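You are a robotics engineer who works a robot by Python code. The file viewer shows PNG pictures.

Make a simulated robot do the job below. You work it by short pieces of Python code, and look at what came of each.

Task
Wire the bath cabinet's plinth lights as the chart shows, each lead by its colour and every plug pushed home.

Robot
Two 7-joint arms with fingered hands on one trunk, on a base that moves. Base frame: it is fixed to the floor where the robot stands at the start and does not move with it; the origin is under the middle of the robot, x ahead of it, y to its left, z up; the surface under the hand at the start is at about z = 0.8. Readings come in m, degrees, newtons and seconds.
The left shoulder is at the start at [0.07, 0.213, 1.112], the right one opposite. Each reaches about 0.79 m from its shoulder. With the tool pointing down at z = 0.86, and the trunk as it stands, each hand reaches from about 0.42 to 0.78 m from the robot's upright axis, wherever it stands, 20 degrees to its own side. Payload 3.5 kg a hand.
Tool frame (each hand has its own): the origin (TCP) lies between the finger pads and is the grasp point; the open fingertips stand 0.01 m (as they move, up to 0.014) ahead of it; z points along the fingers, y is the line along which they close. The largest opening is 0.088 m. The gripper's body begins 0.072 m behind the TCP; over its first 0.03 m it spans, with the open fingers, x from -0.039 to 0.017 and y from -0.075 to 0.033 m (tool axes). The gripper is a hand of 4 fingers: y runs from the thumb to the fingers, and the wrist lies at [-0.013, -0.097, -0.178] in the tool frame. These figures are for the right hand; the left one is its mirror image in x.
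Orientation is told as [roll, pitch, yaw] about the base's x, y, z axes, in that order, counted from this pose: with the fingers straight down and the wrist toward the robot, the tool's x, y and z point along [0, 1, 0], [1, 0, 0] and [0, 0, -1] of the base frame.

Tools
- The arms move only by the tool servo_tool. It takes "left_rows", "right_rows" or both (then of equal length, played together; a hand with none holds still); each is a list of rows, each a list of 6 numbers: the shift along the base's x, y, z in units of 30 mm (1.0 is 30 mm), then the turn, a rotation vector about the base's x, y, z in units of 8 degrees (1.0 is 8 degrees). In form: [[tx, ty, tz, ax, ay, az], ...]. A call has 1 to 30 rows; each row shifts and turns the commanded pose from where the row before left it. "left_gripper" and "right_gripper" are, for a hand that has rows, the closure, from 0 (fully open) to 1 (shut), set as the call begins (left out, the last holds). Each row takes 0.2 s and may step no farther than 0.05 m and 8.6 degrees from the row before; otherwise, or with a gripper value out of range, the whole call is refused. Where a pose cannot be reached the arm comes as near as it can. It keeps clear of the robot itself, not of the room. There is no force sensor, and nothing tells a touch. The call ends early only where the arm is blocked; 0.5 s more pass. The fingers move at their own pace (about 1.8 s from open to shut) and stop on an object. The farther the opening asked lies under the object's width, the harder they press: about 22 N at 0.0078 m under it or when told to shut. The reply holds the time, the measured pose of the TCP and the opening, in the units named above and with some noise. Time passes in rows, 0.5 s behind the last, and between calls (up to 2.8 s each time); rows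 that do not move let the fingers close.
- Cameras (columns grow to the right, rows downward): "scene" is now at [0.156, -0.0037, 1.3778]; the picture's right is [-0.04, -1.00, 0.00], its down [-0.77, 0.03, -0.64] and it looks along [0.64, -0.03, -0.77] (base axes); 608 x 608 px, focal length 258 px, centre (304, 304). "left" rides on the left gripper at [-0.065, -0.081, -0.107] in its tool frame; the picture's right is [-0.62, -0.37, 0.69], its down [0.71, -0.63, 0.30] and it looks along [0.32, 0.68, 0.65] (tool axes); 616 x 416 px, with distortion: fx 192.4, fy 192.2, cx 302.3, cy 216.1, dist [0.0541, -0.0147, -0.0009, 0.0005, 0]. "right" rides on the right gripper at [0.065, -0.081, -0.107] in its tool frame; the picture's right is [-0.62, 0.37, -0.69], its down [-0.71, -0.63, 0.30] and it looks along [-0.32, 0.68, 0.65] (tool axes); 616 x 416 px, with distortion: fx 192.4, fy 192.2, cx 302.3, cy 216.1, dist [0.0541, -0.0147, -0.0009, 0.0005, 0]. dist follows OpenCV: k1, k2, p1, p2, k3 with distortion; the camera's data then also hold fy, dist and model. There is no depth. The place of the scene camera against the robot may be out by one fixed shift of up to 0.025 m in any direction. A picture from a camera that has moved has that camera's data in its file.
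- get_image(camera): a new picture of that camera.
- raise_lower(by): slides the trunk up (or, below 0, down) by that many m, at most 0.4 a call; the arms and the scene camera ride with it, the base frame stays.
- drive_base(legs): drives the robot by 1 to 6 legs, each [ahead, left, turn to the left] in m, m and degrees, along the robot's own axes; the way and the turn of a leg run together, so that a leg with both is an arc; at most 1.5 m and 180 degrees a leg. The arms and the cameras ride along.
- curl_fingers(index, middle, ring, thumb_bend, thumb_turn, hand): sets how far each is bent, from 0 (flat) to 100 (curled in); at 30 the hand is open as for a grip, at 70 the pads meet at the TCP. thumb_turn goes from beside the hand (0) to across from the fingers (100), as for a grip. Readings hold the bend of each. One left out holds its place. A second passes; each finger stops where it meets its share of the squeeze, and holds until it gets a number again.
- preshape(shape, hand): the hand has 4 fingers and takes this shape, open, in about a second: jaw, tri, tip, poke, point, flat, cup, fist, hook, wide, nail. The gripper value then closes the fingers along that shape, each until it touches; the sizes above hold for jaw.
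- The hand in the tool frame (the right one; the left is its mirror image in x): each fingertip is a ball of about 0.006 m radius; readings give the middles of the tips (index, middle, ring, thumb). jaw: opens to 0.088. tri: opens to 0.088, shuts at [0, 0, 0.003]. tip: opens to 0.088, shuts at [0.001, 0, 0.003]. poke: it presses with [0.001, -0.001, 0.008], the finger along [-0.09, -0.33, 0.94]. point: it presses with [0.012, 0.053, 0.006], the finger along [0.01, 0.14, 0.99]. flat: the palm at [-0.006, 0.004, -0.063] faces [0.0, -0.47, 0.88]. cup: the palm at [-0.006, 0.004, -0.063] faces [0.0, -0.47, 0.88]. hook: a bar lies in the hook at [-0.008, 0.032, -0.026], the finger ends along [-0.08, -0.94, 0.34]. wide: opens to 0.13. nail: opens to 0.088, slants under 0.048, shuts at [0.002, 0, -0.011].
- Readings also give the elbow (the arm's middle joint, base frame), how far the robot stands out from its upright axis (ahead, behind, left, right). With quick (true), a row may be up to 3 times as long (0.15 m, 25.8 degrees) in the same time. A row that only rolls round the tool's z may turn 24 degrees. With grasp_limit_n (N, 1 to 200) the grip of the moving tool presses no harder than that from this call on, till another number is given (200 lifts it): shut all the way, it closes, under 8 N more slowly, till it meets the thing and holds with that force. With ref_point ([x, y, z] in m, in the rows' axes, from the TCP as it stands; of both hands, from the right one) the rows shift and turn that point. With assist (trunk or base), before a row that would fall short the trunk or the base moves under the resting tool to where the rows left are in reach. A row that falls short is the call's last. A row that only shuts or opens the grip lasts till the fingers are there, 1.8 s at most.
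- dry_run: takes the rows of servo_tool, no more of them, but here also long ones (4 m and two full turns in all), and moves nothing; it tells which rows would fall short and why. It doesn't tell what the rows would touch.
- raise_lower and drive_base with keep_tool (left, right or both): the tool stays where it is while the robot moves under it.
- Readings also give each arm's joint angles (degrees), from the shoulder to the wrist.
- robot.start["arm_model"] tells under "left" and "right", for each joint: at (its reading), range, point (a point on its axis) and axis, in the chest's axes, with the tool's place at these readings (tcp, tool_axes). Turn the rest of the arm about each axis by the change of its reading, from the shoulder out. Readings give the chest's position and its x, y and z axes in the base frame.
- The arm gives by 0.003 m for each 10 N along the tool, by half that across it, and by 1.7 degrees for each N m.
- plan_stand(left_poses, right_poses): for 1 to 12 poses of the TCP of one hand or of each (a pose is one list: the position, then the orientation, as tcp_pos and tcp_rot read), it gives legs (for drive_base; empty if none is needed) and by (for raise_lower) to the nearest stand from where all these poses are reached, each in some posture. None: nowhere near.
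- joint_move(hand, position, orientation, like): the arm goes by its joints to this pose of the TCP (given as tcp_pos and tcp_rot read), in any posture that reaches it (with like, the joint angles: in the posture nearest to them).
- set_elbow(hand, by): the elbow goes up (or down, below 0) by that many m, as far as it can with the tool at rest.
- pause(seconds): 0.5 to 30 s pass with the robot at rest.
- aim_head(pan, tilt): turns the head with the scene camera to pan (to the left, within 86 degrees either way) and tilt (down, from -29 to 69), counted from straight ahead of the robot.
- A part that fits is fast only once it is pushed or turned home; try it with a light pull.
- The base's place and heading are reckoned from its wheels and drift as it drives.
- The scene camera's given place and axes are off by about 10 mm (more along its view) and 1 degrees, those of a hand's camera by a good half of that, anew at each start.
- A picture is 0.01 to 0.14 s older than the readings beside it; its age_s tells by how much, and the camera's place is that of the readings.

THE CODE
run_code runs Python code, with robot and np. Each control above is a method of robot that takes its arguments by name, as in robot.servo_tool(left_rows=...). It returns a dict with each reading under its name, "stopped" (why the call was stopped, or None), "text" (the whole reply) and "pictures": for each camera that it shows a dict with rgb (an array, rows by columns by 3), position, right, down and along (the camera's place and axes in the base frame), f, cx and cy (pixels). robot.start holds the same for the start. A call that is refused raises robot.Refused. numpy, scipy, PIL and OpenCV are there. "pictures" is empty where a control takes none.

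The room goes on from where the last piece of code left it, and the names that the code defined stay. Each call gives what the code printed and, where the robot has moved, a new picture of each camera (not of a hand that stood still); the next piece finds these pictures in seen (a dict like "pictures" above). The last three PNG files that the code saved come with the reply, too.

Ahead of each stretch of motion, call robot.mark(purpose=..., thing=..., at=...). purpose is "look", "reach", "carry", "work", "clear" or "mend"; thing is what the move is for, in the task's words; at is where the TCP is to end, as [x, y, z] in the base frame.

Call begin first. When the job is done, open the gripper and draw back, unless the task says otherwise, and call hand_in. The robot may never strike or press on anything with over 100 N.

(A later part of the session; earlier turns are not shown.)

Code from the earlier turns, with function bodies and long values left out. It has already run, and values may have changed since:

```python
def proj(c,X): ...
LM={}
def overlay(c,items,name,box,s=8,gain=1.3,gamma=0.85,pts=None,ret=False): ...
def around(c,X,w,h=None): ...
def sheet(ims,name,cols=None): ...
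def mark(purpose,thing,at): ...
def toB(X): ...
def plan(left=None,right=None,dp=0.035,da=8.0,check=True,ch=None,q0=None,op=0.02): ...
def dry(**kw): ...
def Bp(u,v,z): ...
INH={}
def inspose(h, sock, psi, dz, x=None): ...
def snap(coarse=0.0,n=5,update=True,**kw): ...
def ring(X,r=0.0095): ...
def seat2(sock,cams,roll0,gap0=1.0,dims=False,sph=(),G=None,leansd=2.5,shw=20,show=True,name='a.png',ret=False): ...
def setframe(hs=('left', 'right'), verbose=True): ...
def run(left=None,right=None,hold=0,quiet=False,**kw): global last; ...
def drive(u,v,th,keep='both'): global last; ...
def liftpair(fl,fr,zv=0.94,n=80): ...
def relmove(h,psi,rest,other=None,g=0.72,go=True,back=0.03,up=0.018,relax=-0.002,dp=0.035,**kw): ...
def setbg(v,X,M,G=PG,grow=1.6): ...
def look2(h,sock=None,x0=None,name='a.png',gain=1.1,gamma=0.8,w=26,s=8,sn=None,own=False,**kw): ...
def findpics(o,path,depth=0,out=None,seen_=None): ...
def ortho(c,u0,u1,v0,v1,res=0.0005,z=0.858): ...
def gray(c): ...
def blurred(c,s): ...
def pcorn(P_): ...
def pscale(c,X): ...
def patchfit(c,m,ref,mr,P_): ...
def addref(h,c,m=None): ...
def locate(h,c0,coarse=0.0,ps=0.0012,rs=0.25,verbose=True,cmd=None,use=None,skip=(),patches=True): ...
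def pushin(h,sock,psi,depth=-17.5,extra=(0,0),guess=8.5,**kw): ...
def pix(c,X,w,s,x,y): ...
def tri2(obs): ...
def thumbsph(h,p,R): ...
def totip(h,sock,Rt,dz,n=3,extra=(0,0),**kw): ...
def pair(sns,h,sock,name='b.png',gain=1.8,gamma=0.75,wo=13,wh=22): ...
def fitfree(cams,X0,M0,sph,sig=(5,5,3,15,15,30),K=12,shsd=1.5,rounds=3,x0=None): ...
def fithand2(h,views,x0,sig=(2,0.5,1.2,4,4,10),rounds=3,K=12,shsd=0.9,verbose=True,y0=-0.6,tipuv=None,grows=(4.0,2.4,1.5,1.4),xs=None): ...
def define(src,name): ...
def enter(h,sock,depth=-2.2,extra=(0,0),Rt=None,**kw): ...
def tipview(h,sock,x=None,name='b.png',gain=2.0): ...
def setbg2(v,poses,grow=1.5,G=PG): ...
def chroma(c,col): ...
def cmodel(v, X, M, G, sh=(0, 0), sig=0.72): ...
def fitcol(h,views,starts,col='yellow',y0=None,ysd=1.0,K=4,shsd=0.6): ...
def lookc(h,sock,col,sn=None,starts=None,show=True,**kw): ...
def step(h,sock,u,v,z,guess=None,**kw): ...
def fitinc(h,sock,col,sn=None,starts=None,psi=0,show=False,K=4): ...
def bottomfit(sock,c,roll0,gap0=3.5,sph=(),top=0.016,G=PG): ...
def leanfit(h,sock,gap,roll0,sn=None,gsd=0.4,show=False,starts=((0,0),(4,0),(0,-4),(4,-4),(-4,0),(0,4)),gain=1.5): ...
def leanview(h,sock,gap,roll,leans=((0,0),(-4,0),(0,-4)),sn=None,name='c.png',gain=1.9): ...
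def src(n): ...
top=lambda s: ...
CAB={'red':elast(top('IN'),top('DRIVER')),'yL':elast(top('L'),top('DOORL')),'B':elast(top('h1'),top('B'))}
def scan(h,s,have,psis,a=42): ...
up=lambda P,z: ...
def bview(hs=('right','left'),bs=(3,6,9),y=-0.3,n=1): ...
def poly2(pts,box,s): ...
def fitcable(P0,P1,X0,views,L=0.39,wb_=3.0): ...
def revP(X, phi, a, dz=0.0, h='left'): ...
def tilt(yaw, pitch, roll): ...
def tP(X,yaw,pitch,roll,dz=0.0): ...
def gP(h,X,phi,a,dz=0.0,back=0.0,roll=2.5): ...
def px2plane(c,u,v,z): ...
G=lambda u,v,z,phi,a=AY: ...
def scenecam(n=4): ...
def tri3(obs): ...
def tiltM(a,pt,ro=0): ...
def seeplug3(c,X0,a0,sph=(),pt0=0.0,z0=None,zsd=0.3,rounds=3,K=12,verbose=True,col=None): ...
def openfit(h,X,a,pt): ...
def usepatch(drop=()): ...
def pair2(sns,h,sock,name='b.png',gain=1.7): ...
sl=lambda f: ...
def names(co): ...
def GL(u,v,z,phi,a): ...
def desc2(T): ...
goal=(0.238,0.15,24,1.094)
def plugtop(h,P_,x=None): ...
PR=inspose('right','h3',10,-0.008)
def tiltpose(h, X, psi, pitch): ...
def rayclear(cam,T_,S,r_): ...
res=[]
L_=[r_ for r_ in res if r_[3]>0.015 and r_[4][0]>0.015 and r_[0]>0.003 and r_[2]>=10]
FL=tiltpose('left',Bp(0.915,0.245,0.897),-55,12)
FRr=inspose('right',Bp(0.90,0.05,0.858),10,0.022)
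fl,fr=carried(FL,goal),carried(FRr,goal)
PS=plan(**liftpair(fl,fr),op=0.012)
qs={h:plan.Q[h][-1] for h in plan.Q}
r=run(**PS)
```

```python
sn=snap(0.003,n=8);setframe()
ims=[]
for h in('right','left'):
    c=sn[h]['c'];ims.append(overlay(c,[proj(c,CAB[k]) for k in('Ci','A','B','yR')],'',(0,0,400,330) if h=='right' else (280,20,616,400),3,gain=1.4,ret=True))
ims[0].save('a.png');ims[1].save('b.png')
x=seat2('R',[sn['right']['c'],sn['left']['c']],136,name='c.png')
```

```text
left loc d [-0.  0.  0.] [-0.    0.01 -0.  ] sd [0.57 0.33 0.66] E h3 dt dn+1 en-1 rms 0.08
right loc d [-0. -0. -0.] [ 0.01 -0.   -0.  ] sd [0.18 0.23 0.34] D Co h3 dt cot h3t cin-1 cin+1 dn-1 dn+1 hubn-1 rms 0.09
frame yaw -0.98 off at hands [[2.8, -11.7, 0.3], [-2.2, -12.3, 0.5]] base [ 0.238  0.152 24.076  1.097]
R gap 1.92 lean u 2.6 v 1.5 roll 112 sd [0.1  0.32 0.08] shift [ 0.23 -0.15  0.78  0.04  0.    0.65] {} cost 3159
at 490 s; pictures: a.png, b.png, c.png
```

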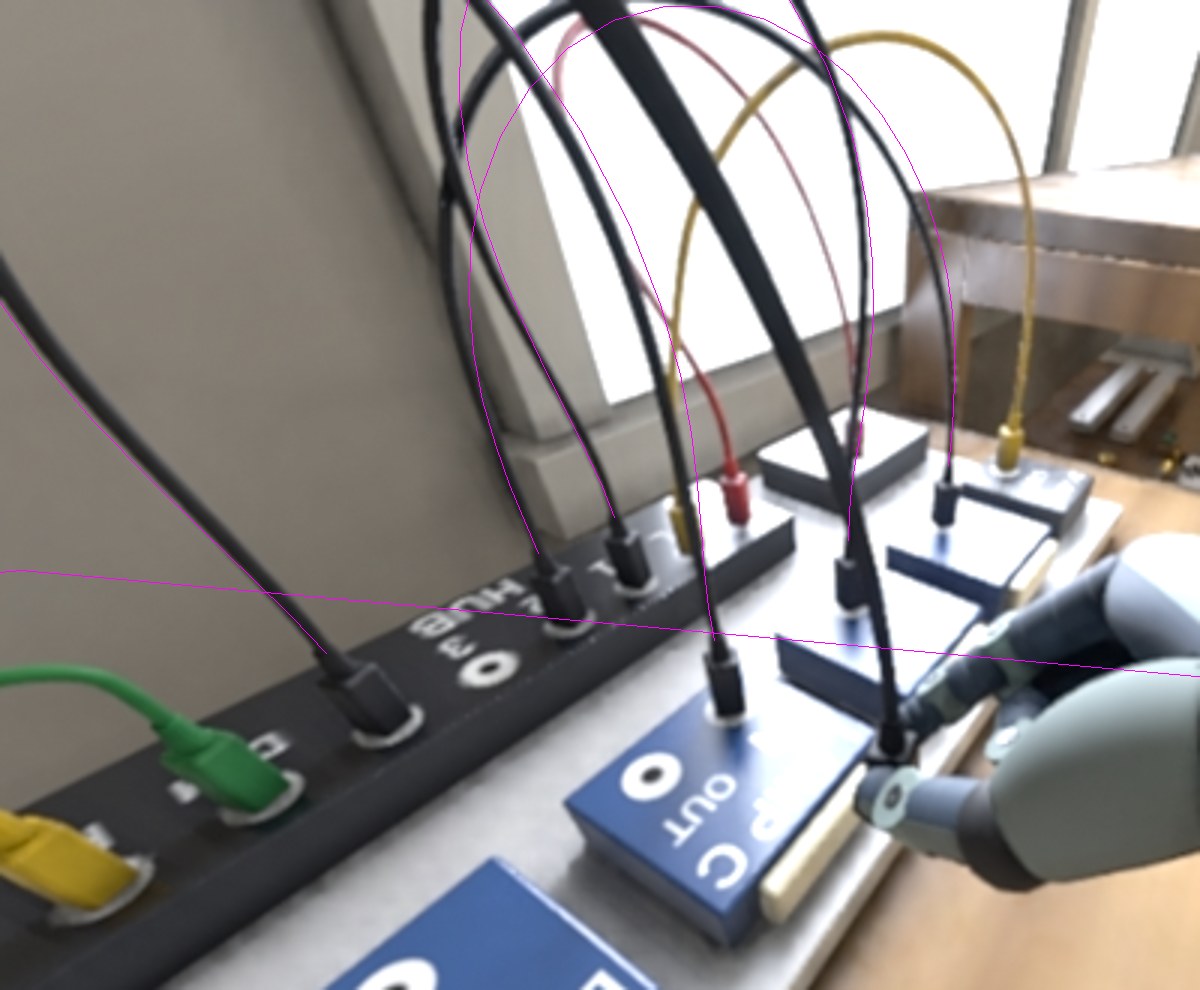

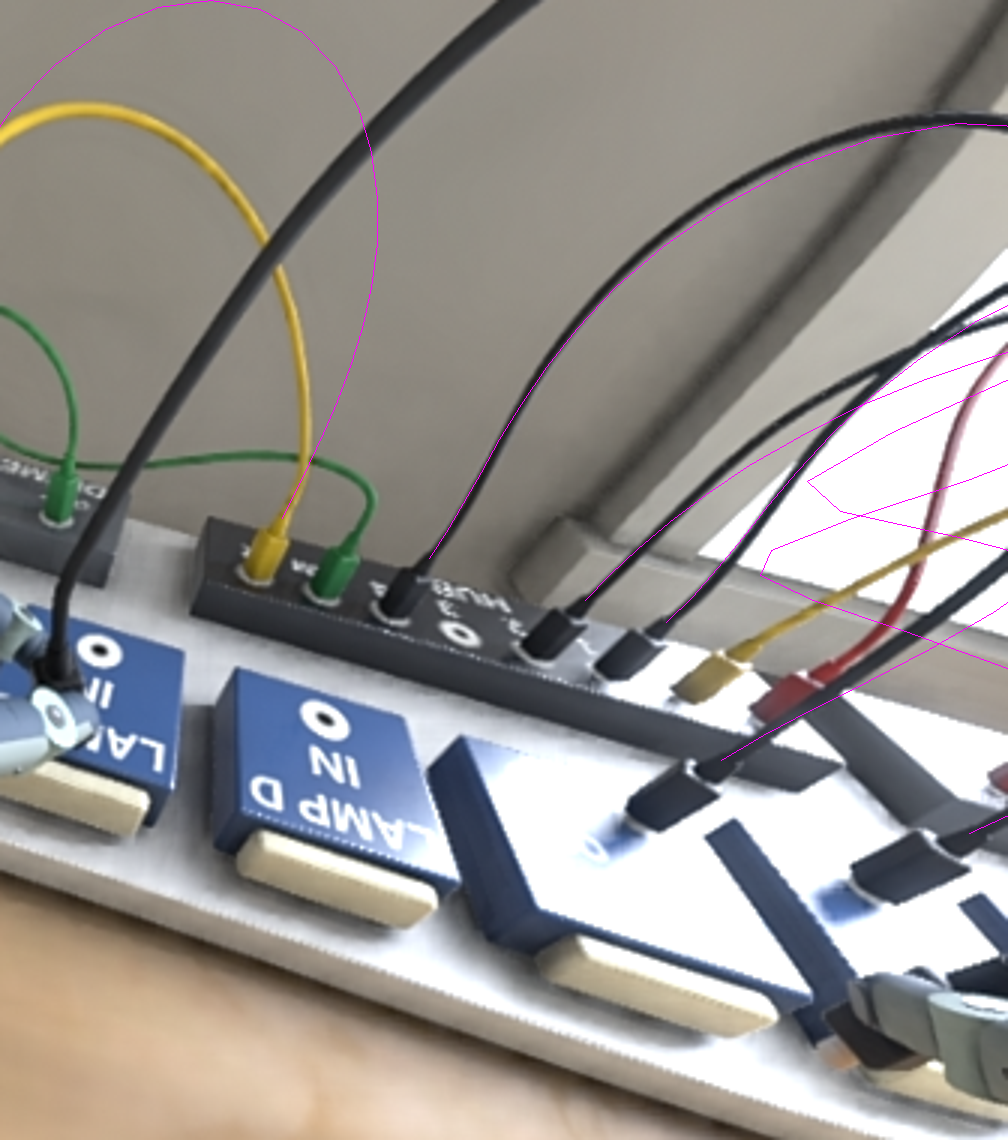

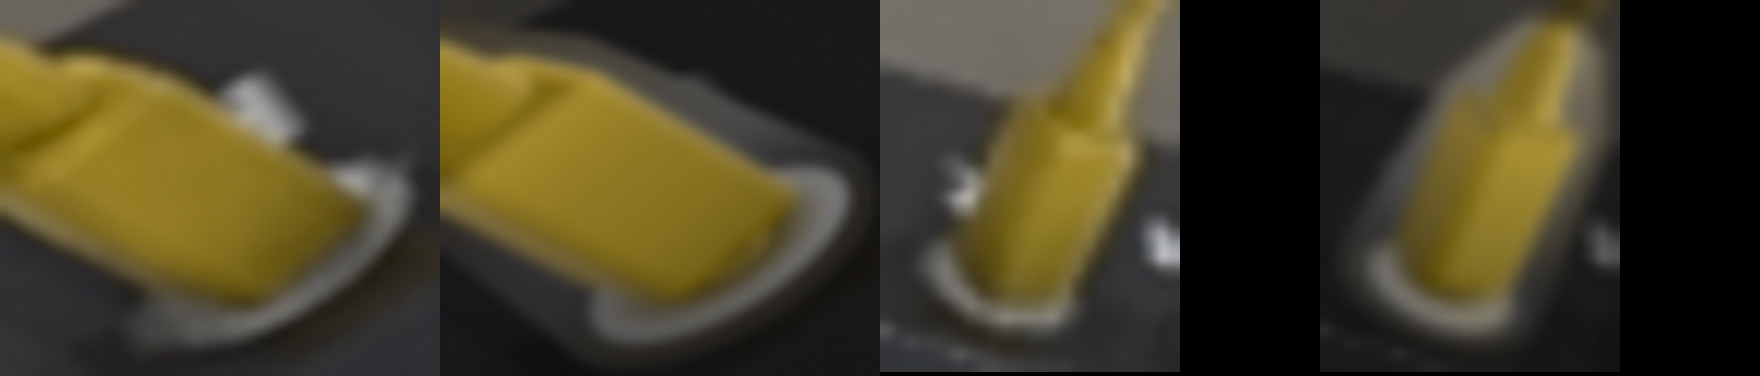

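```python
cams=[sn['right']['c'],sn['left']['c']];ims=[]
for s_,r0 in(('DIM',120),('h4',70),('h2',70)):
    best=None
    for rr_ in(r0-30,r0,r0+30):
        x,im=seat2(s_,cams,rr_,ret=True)
    ims+=im
sheet(ims,'c.png',4)
x,xe=lookm('right',None)
W=[inspose('right',Bp(0.945,0.076,0.858),10,0.026),inspose('right',Bp(1.02,0.076,0.858),10,0.023),inspose('right','h3',10,0.014)]
PS=plan(right=W,op=0.008,dp=0.025);dry(**PS)
print([cabclear('right',*P_,op=0.008) for P_ in PS['right']])
```

```text
DIM gap 0.90 lean u 1.4 v 0.6 roll 108 sd [0.1  0.34 0.1 ] shift [ 0.1  -0.01  0.75 -0.   -0.02  0.65] {} cost 2558
DIM gap 1.31 lean u 0.8 v 0.9 roll 109 sd [0.11 0.34 0.1 ] shift [ 0.08 -0.02  0.75  0.    0.01  0.64] {} cost 2571
DIM gap 1.92 lean u -0.2 v 1.5 roll 112 sd [0.11 0.34 0.1 ] shift [ 0.06 -0.05  0.78  0.02 -0.01  0.66] {} cost 2594
h4 gap 1.18 lean u 1.9 v -1.1 roll 17 sd [0.08 0.28 0.13] shift [ 0.09  0.01  0.69  0.01 -0.    0.63] {} cost 1286
h4 gap 1.17 lean u 2.0 v -1.1 roll 107 sd [0.08 0.28 0.13] shift [ 0.09  0.01  0.69  0.   -0.01  0.63] {} cost 1286
h4 gap 1.05 lean u 1.9 v -1.1 roll 108 sd [0.08 0.3  0.13] shift [ 0.09  0.    0.7  -0.   -0.    0.63] {} cost 1286
h2 gap 1.53 lean u 1.1 v -2.1 roll 16 sd [0.08 0.25 0.19] shift [ 0.01  0.08  0.73  0.01 -0.02  0.59] {} cost 1636
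h2 gap 1.59 lean u 1.1 v -2.0 roll 106 sd [0.08 0.26 0.2 ] shift [ 0.    0.07  0.73  0.01 -0.01  0.59] {} cost 1636
h2 gap 1.52 lean u 1.2 v -2.1 roll 106 sd [0.08 0.26 0.19] shift [ 0.    0.09  0.73  0.01 -0.02  0.59] {} cost 1636
edge fit [ 5.5 -0.7 -0.3 41.6  0.2  1.5] [-20.4  -0.6  20.7] y0 0.1
  cost 3410 edge 250 [ 5.8  0.6  0.5 42.  -0.4 -1.8] tip [-20.    0.4  21.7]
  cost 3494 edge 227 [ 5.3  0.9  0.9 41.9 -0.7 -2.7] tip [-19.4   0.5  21.6]
  cost 4000 edge 188 [ 5.5  0.7  1.4 43.7  0.  -4. ] tip [-18.5   0.7  22.7]
  cost 4204 edge 222 [  5.9   0.9   1.5  48.4  -1.4 -11.2] tip [-17.1   0.3  24.5]
right rows 9 ikerr [0.    0.003] clear (0.035, 'mods', 7, 9) end (0.035, 'mods', 7) q [100, 3, 4, 38, 51, -13, 81] min [100, 3, 4, 38, 51, -13, 81] max [127, 7, 17, 104, 66, 12, 111]
right cables (0.004, 'Ci', 9, 7)
mutual (0.002, 6)
every row is in reach
[(0.071, 'Ci', 0), (0.065, 'Ci', 0), (0.052, 'Ci', 0), (0.039, 'Ci', 0), (0.024, 'Ci', 2), (0.009, 'Ci', 4), (0.005, 'Ci', 8), (0.004, 'Ci', 9), (0.007, 'Ci', 9), (0.008, 'A', 2)]
at 490 s; pictures: scene, a.png
```

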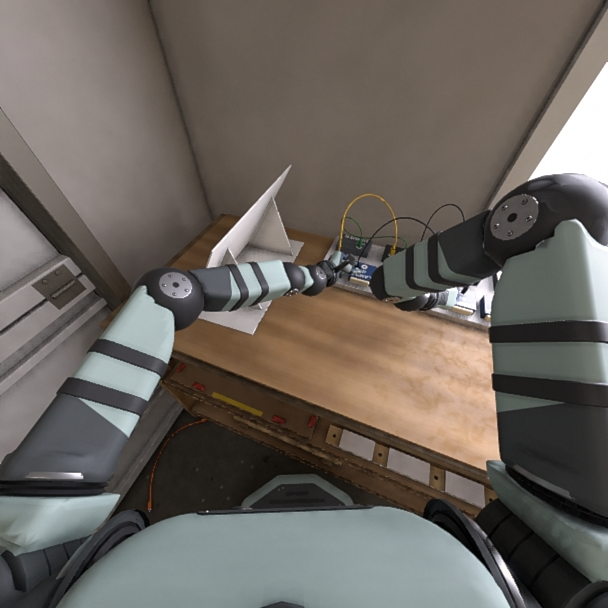

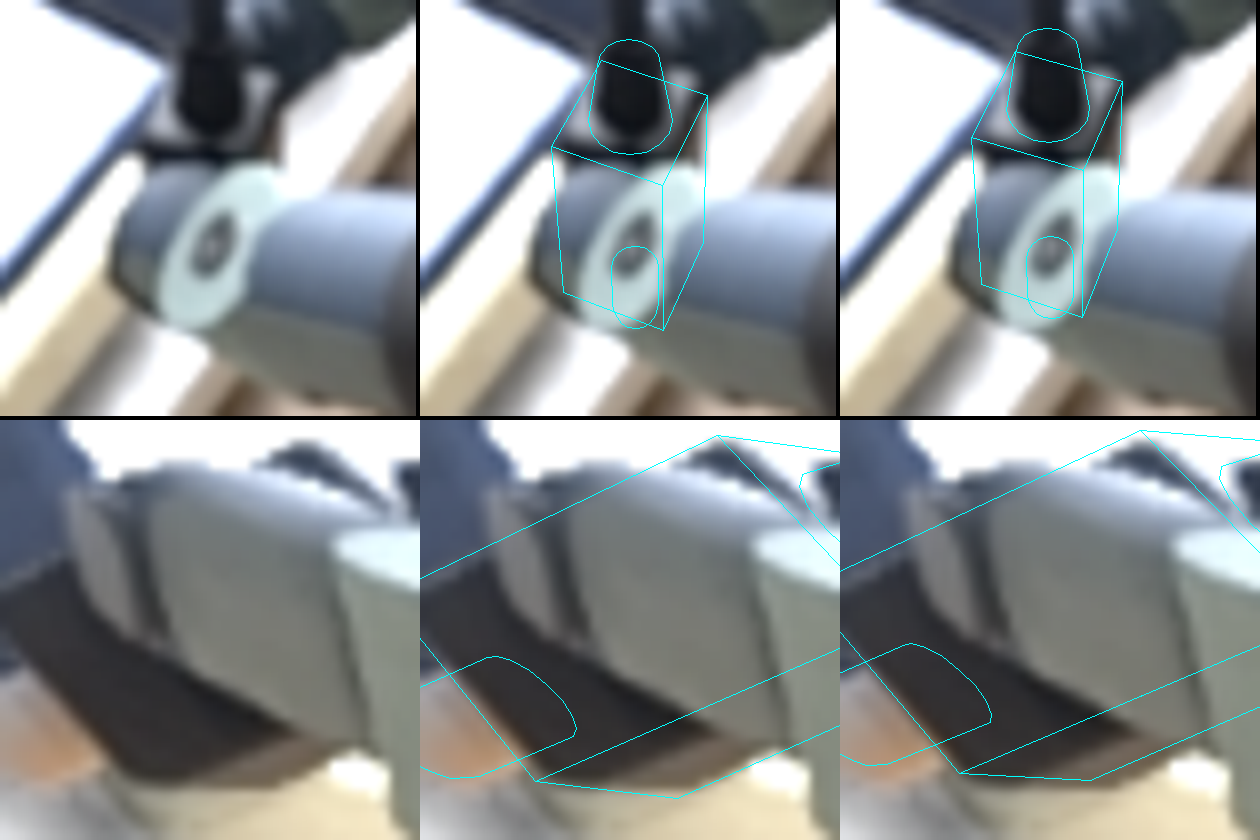

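```python
INH['right']=np.array([5.7,0.3,0.3,42,-0.2,-1.])
W=[inspose('right',Bp(0.945,0.077,0.858),10,0.026),inspose('right',Bp(1.02,0.078,0.858),10,0.023),inspose('right','h3',10,0.014)]
FL=tiltpose('left',Bp(0.92,0.265,0.897),-52,12)
PS=plan(right=W,left=[FL],op=0.008,dp=0.022)
if dry(**PS):
    mark('carry','black lead',W[-1][0])
    run(**PS)
    sn=snap(0.004,n=8)
    x,xe=lookm('right','h3');tipview('right','h3',x)
```

```text
left rows 10 ikerr [0. 0.] clear (0.035, 'mods', 7, 9) end (0.035, 'mods', 7) q [96, -4, 56, 60, 8, 19, 15] min [96, -5, 56, 60, 7, 17, 14] max [96, -4, 56, 61, 8, 19, 15]
right rows 10 ikerr [0.    0.002] clear (0.034, 'mods', 7, 10) end (0.034, 'mods', 7) q [101, 3, 6, 41, 51, -9, 83] min [101, 3, 6, 41, 51, -9, 83] max [127, 7, 17, 104, 66, 12, 111]
left cables (0.053, 'yR', 4, 9)
right cables (0.004, 'Ci', 8, 7)
mutual (0.012, 6)
every row is in reach
left cmd B [0.9192 0.2692 0.9028] read-cmd [ 0.5  0.8 -1.7] rot [ 0.1  0.  -0.2] tips [[-1.1, 7.6, 3.1], [0.6, -11.8, 1.8]] q [96, -3, 56, 62, 8, 19, 15]
right cmd B [1.0674 0.0665 0.9012] read-cmd [-0.3  1.3  0.3] rot [-0.2 -0.1 -0.1] tips [[1.2, 10.9, 3.5], [-1.2, -11.5, 1.9]] q [103, 4, 8, 44, 52, -7, 83]
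t 493.4
left loc d [ 0.6  0.  -1.1] [ 0.06  0.07 -0.19] sd [0.41 0.17 0.43] E D h3 et dt h3t dn+1 en-1 rms 0.08
right loc d [ 0.2  1.3 -0.1] [-0.   -0.05 -0.1 ] sd [0.33 0.38 0.59] Co cot hubn-1 rms 0.07
edge fit [ 6.5 -0.4  0.  39.8  0.6 -1.3] [-21.5  -0.1  20.9] y0 -0.3
  cost 993 edge 242 [ 6.4  0.2  0.6 41.7  0.5 -5.3] tip [-20.4   0.4  22. ]
  cost 997 edge 242 [ 6.4  0.2  0.6 41.7  0.5 -5.3] tip [-20.4   0.5  21.9]
  cost 1019 edge 240 [ 6.2  0.2  0.5 41.5  0.4 -5.5] tip [-20.5   0.4  21.7]
  cost 1030 edge 244 [ 6.3  0.2  0.6 41.6  0.4 -4.8] tip [-20.4   0.4  21.9]
edge tip-socket (u,v,z) mm [-1.14  1.45 13.15] lean deg [-2.  -1.2]
fit tip-socket (u,v,z) mm [ 0.43  1.15 13.21] lean deg [-0.1 -0.7]
at 493 s; pictures: scene, right, left, a.png, b.png
```

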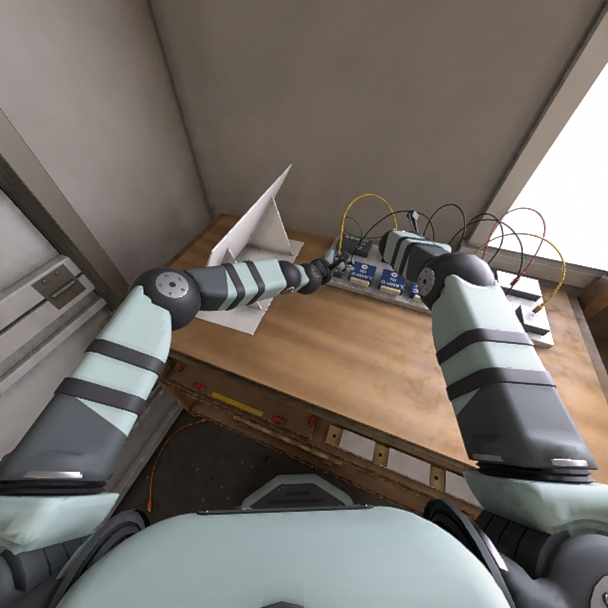

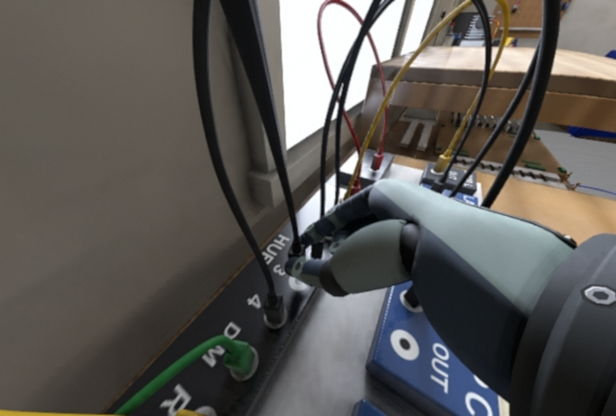

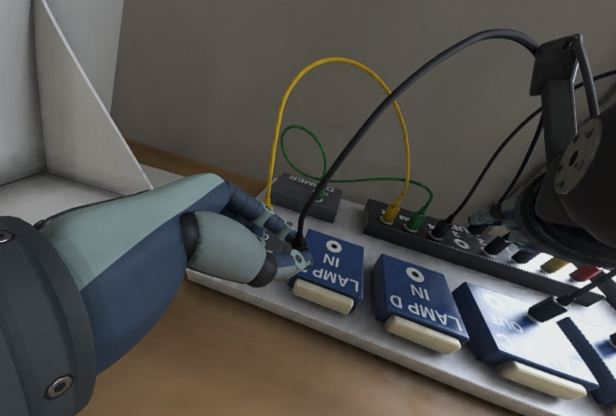

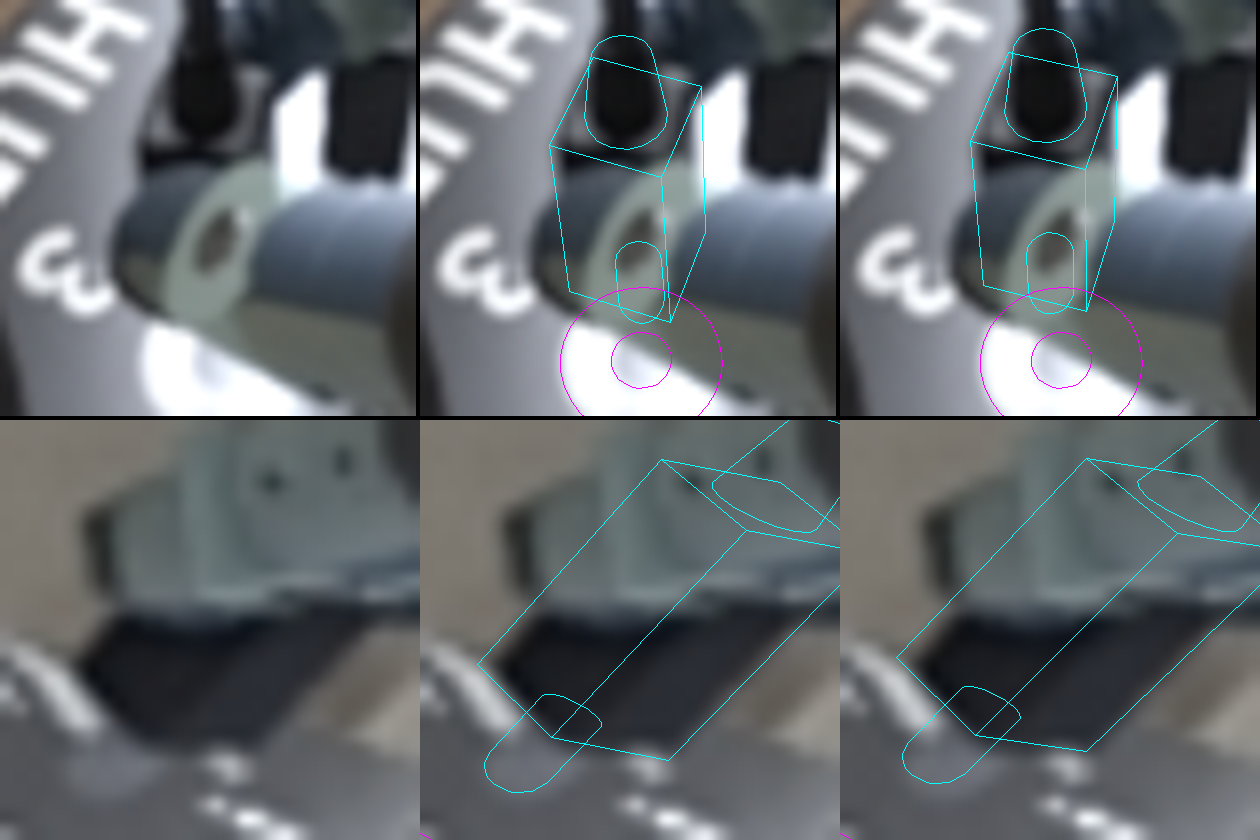

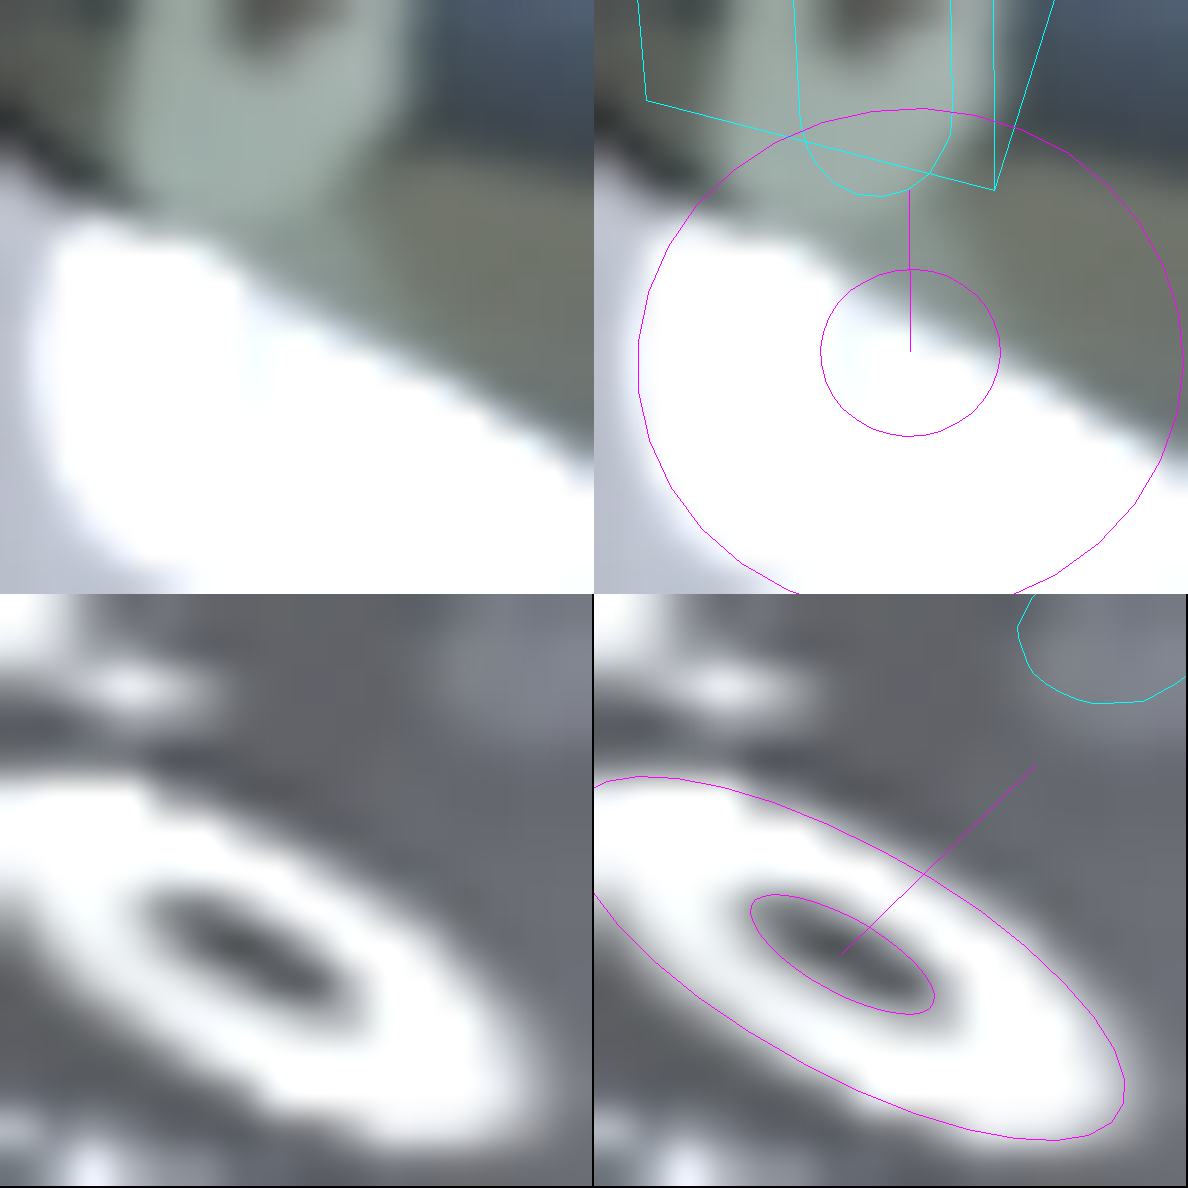

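```python
INH['right']=np.array([6.4,0.1,0.4,41.4,0.5,-4.])
addref('left',sn['left']['c'],sn['left']['m']);addref('right',sn['right']['c'],sn['right']['m'])
Rt=inspose('right','h3',10,0)[1]
mark('work','black plug into HUB 3',inspose('right','h3',10,-0.0095)[0])
totip('right','h3',Rt,0.0045,extra=(0.3,0.3),only='right')
sn=snap(0.003,n=10)
x,xe=lookm('right','h3');tipview('right','h3',x,gain=1.6)
```

```text
left cmd B [0.9198 0.2693 0.9016] read-cmd [ 0.1  0.8 -0.8] rot [ 0. -0. -0.] tips [[-1.1, 7.6, 3.1], [0.6, -11.8, 1.8]] q [96, -3, 56, 62, 8, 19, 15]
right cmd B [1.0676 0.0665 0.8924] read-cmd [ 0.   0.2 -0.1] rot [-0.4  0.3 -0. ] tips [[1.2, 10.9, 3.5], [-1.5, -10.6, 2.4]] q [102, 4, 8, 44, 51, -6, 84]
t 494.3
left loc d [ 0.1 -0.1 -0.2] [-0.02  0.02  0.01] sd [0.23 0.16 0.32] E D et dt cot cit h3t dn-1 dn+1 en-1 dimmern+1 dimmerm dimmerc rms 0.11
right loc d [-0.3  0.4 -0.6] [ 0.01  0.01 -0.02] sd [0.26 0.27 0.4 ] Co h3t hubn-1 hubn+1 rms 0.09
edge fit [ 7.2 -0.1  0.4 40.6 -1.5 -3.5] [-21.5  -0.9  22. ] y0 0.1
  cost 1049 edge 235 [ 6.4  0.6  0.8 42.3 -0.  -5.4] tip [-20.    0.6  22.4]
  cost 1057 edge 232 [ 6.3  0.6  0.8 42.7  0.2 -5.7] tip [-19.9   0.6  22.4]
  cost 1077 edge 231 [ 6.3  0.6  0.7 42.6  0.2 -5.8] tip [-20.    0.7  22.4]
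  cost 1088 edge 231 [ 6.3  0.6  0.8 42.6  0.1 -5.8] tip [-19.9   0.6  22.3]
edge tip-socket (u,v,z) mm [-0.59  1.87  3.12] lean deg [-1.1  1.9]
fit tip-socket (u,v,z) mm [0.92 0.62 3.96] lean deg [0.8 0.7]
at 494 s; pictures: scene, right, a.png, b.png
```

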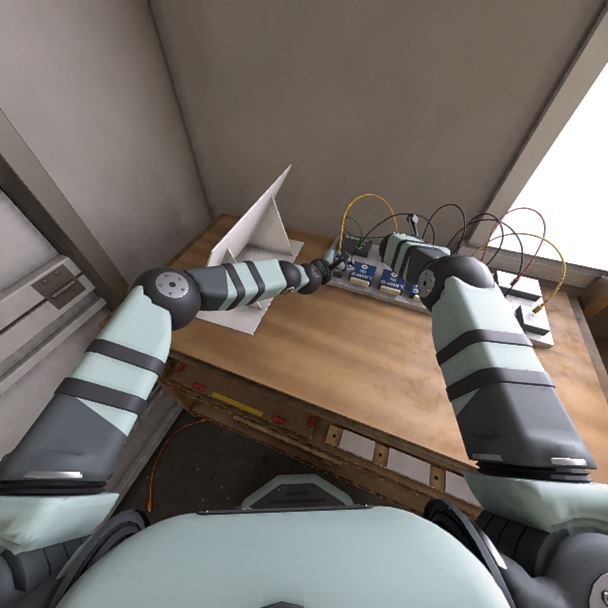

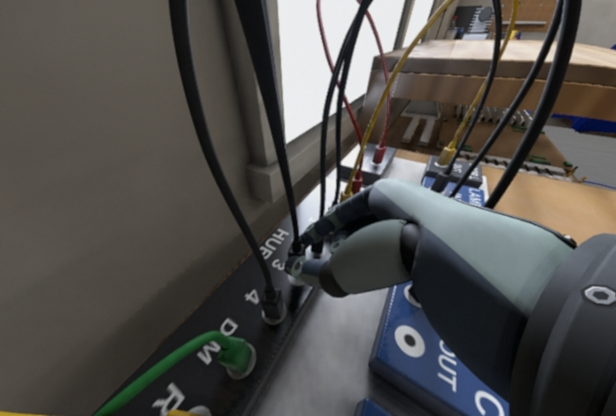

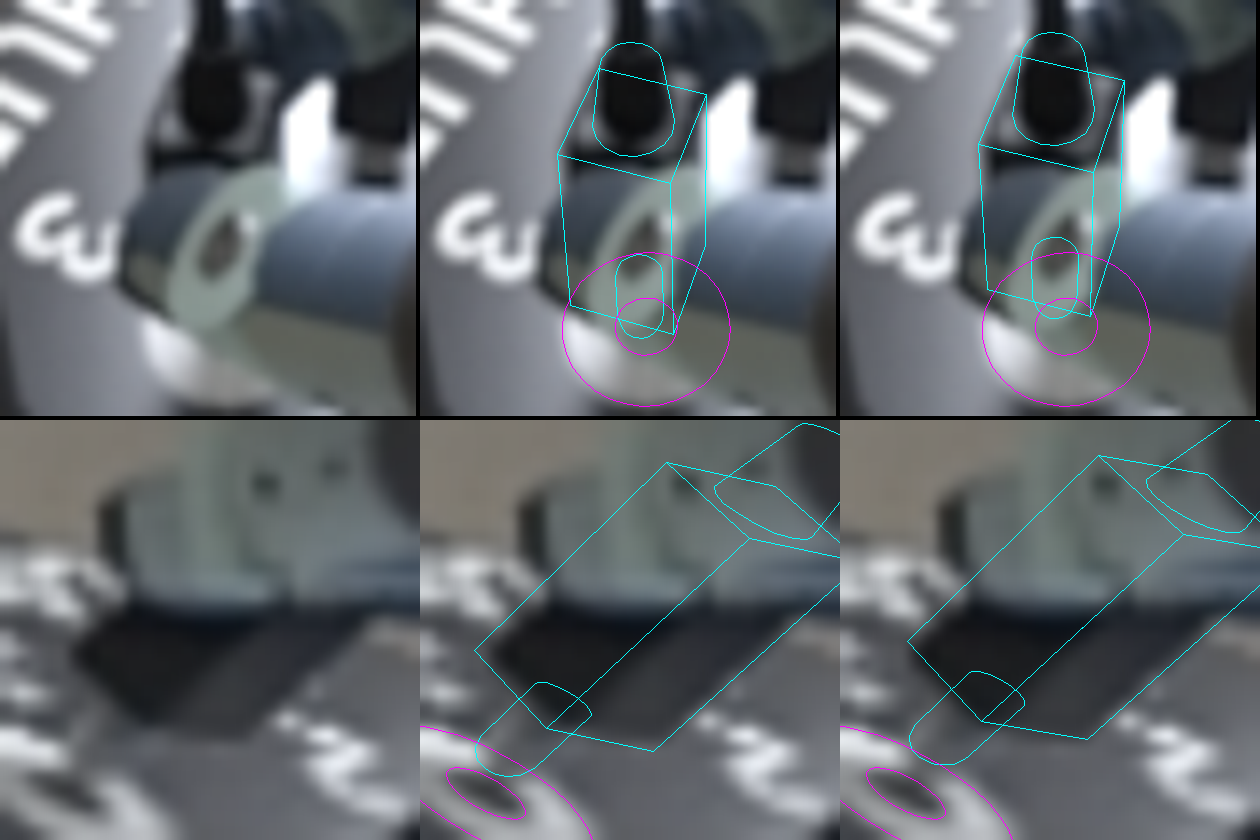

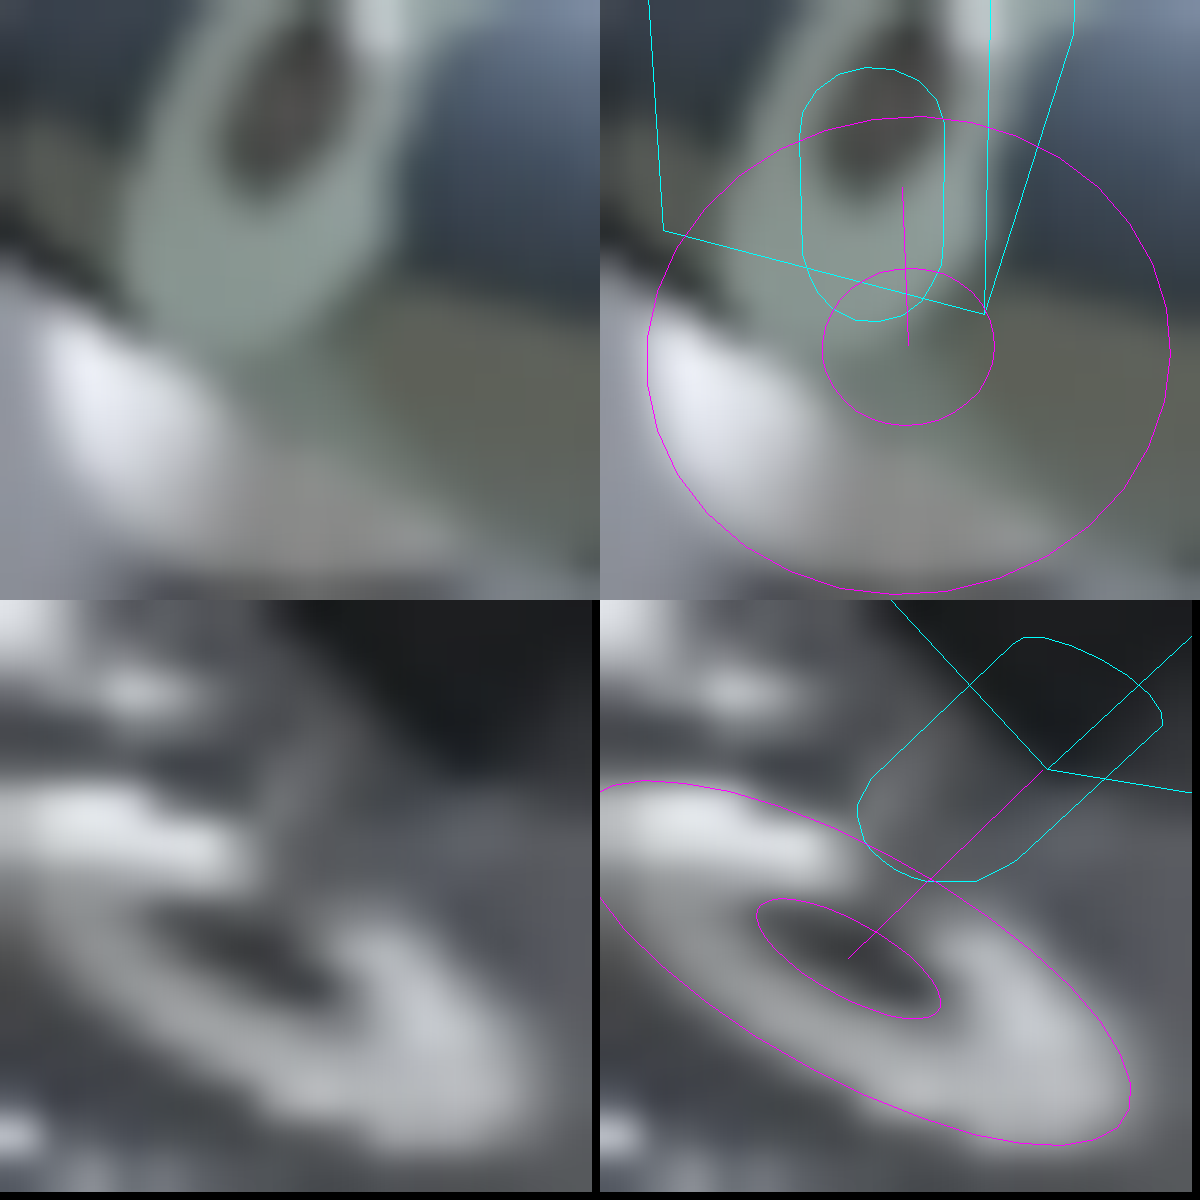

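```python
INH['right']=x.copy()
addref('right',sn['right']['c'],sn['right']['m'])
sn0=sn
sn1=enter('right','h3',-3.0,extra=(0.35,0.3),only='right')
pair2([sn0,sn1],'right','h3')
```

```text
t 495.4
from tip [0.9 0.6 4. ] cmd tcp [-2.8  0.3 26.9] true [-2.3  0.1 28.6] lag [ 0.5 -0.2  1.7] tip if rigid [ 0.9  0.1 -1.3] marks ['Co', 'h3t', 'cin+1', 'hubn-1', 'hubn+1'] [[1.2, 10.9, 3.5], [0.2, -10.9, 1.3]] t 495.4
at 495 s; pictures: scene, right, b.png
```

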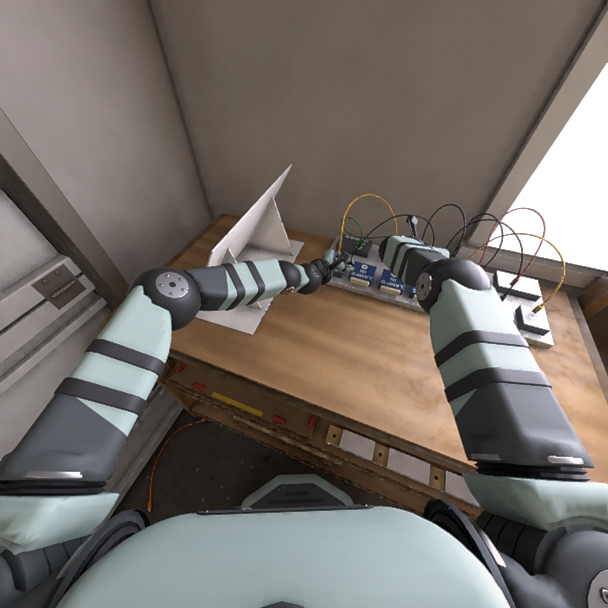

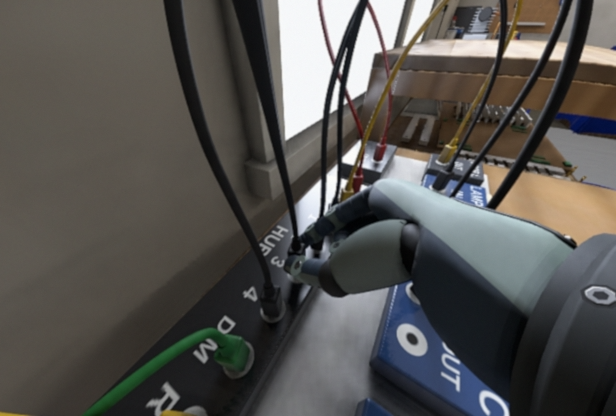

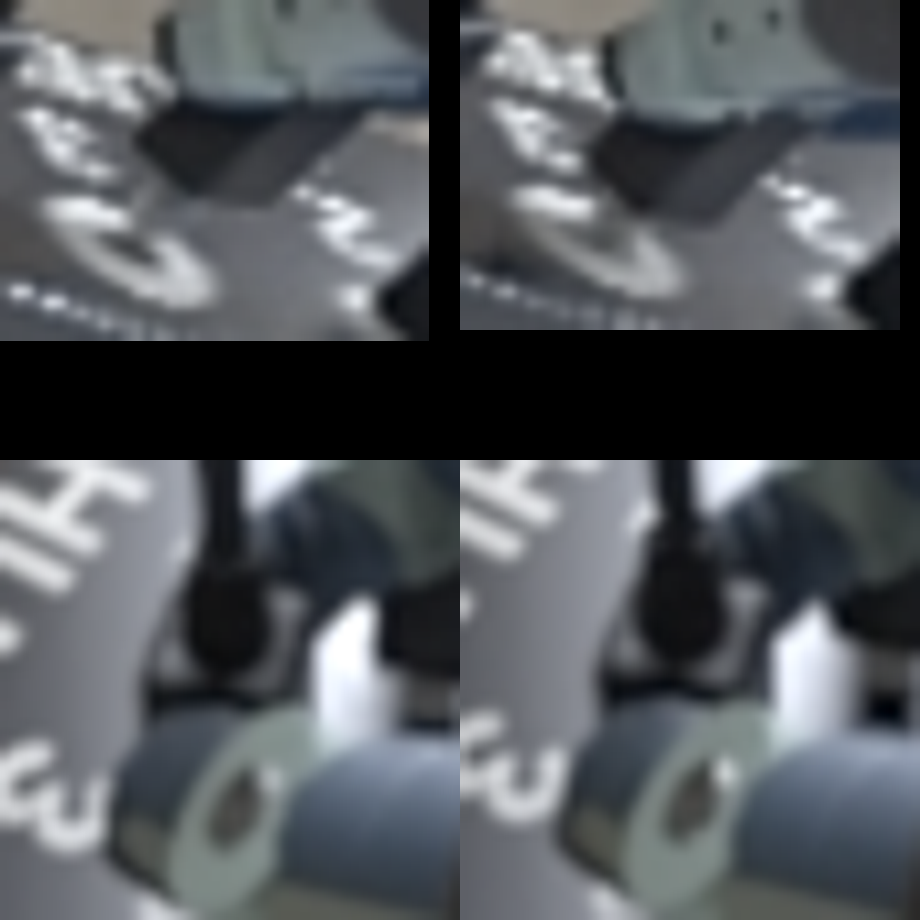

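```python
x1,xe=lookm('right','h3');tipview('right','h3',x1,gain=1.8)
ims=[]
for s_ in(sn0,sn1):
    c=s_['left']['c'];ims.append(overlay(c,[proj(c,ring(LM['h3'],0.003)),proj(c,np.array([LM['h3'],LM['h3']+[0,0,0.012]]))],'',around(c,LM['h3']+[0,0,0.006],14),22,gain=2.2,gamma=0.8,ret=True))
sheet(ims,'c.png')
```

```text
edge fit [ 6.4  0.4  0.9 40.  -0.3 -4. ] [-20.8   0.2  21.6] y0 0.0
  cost 1316 edge 240 [ 5.9  0.8  1.3 41.8  0.4 -5.4] tip [-19.5   1.   22.2]
  cost 1326 edge 238 [ 5.7  0.7  1.1 41.5 -0.5 -5.9] tip [-19.7   0.5  21.9]
  cost 1332 edge 235 [ 5.7  0.6  1.1 42.1  0.2 -5. ] tip [-19.5   0.6  22.1]
  cost 1340 edge 237 [ 5.5  0.7  1.1 41.5 -0.4 -5.9] tip [-19.5   0.5  21.7]
edge tip-socket (u,v,z) mm [-0.23  0.32 -1.35] lean deg [-2.2  0. ]
fit tip-socket (u,v,z) mm [ 1.18 -0.23 -0.82] lean deg [-0.3 -0.4]
at 495 s; pictures: a.png, b.png, c.png
```

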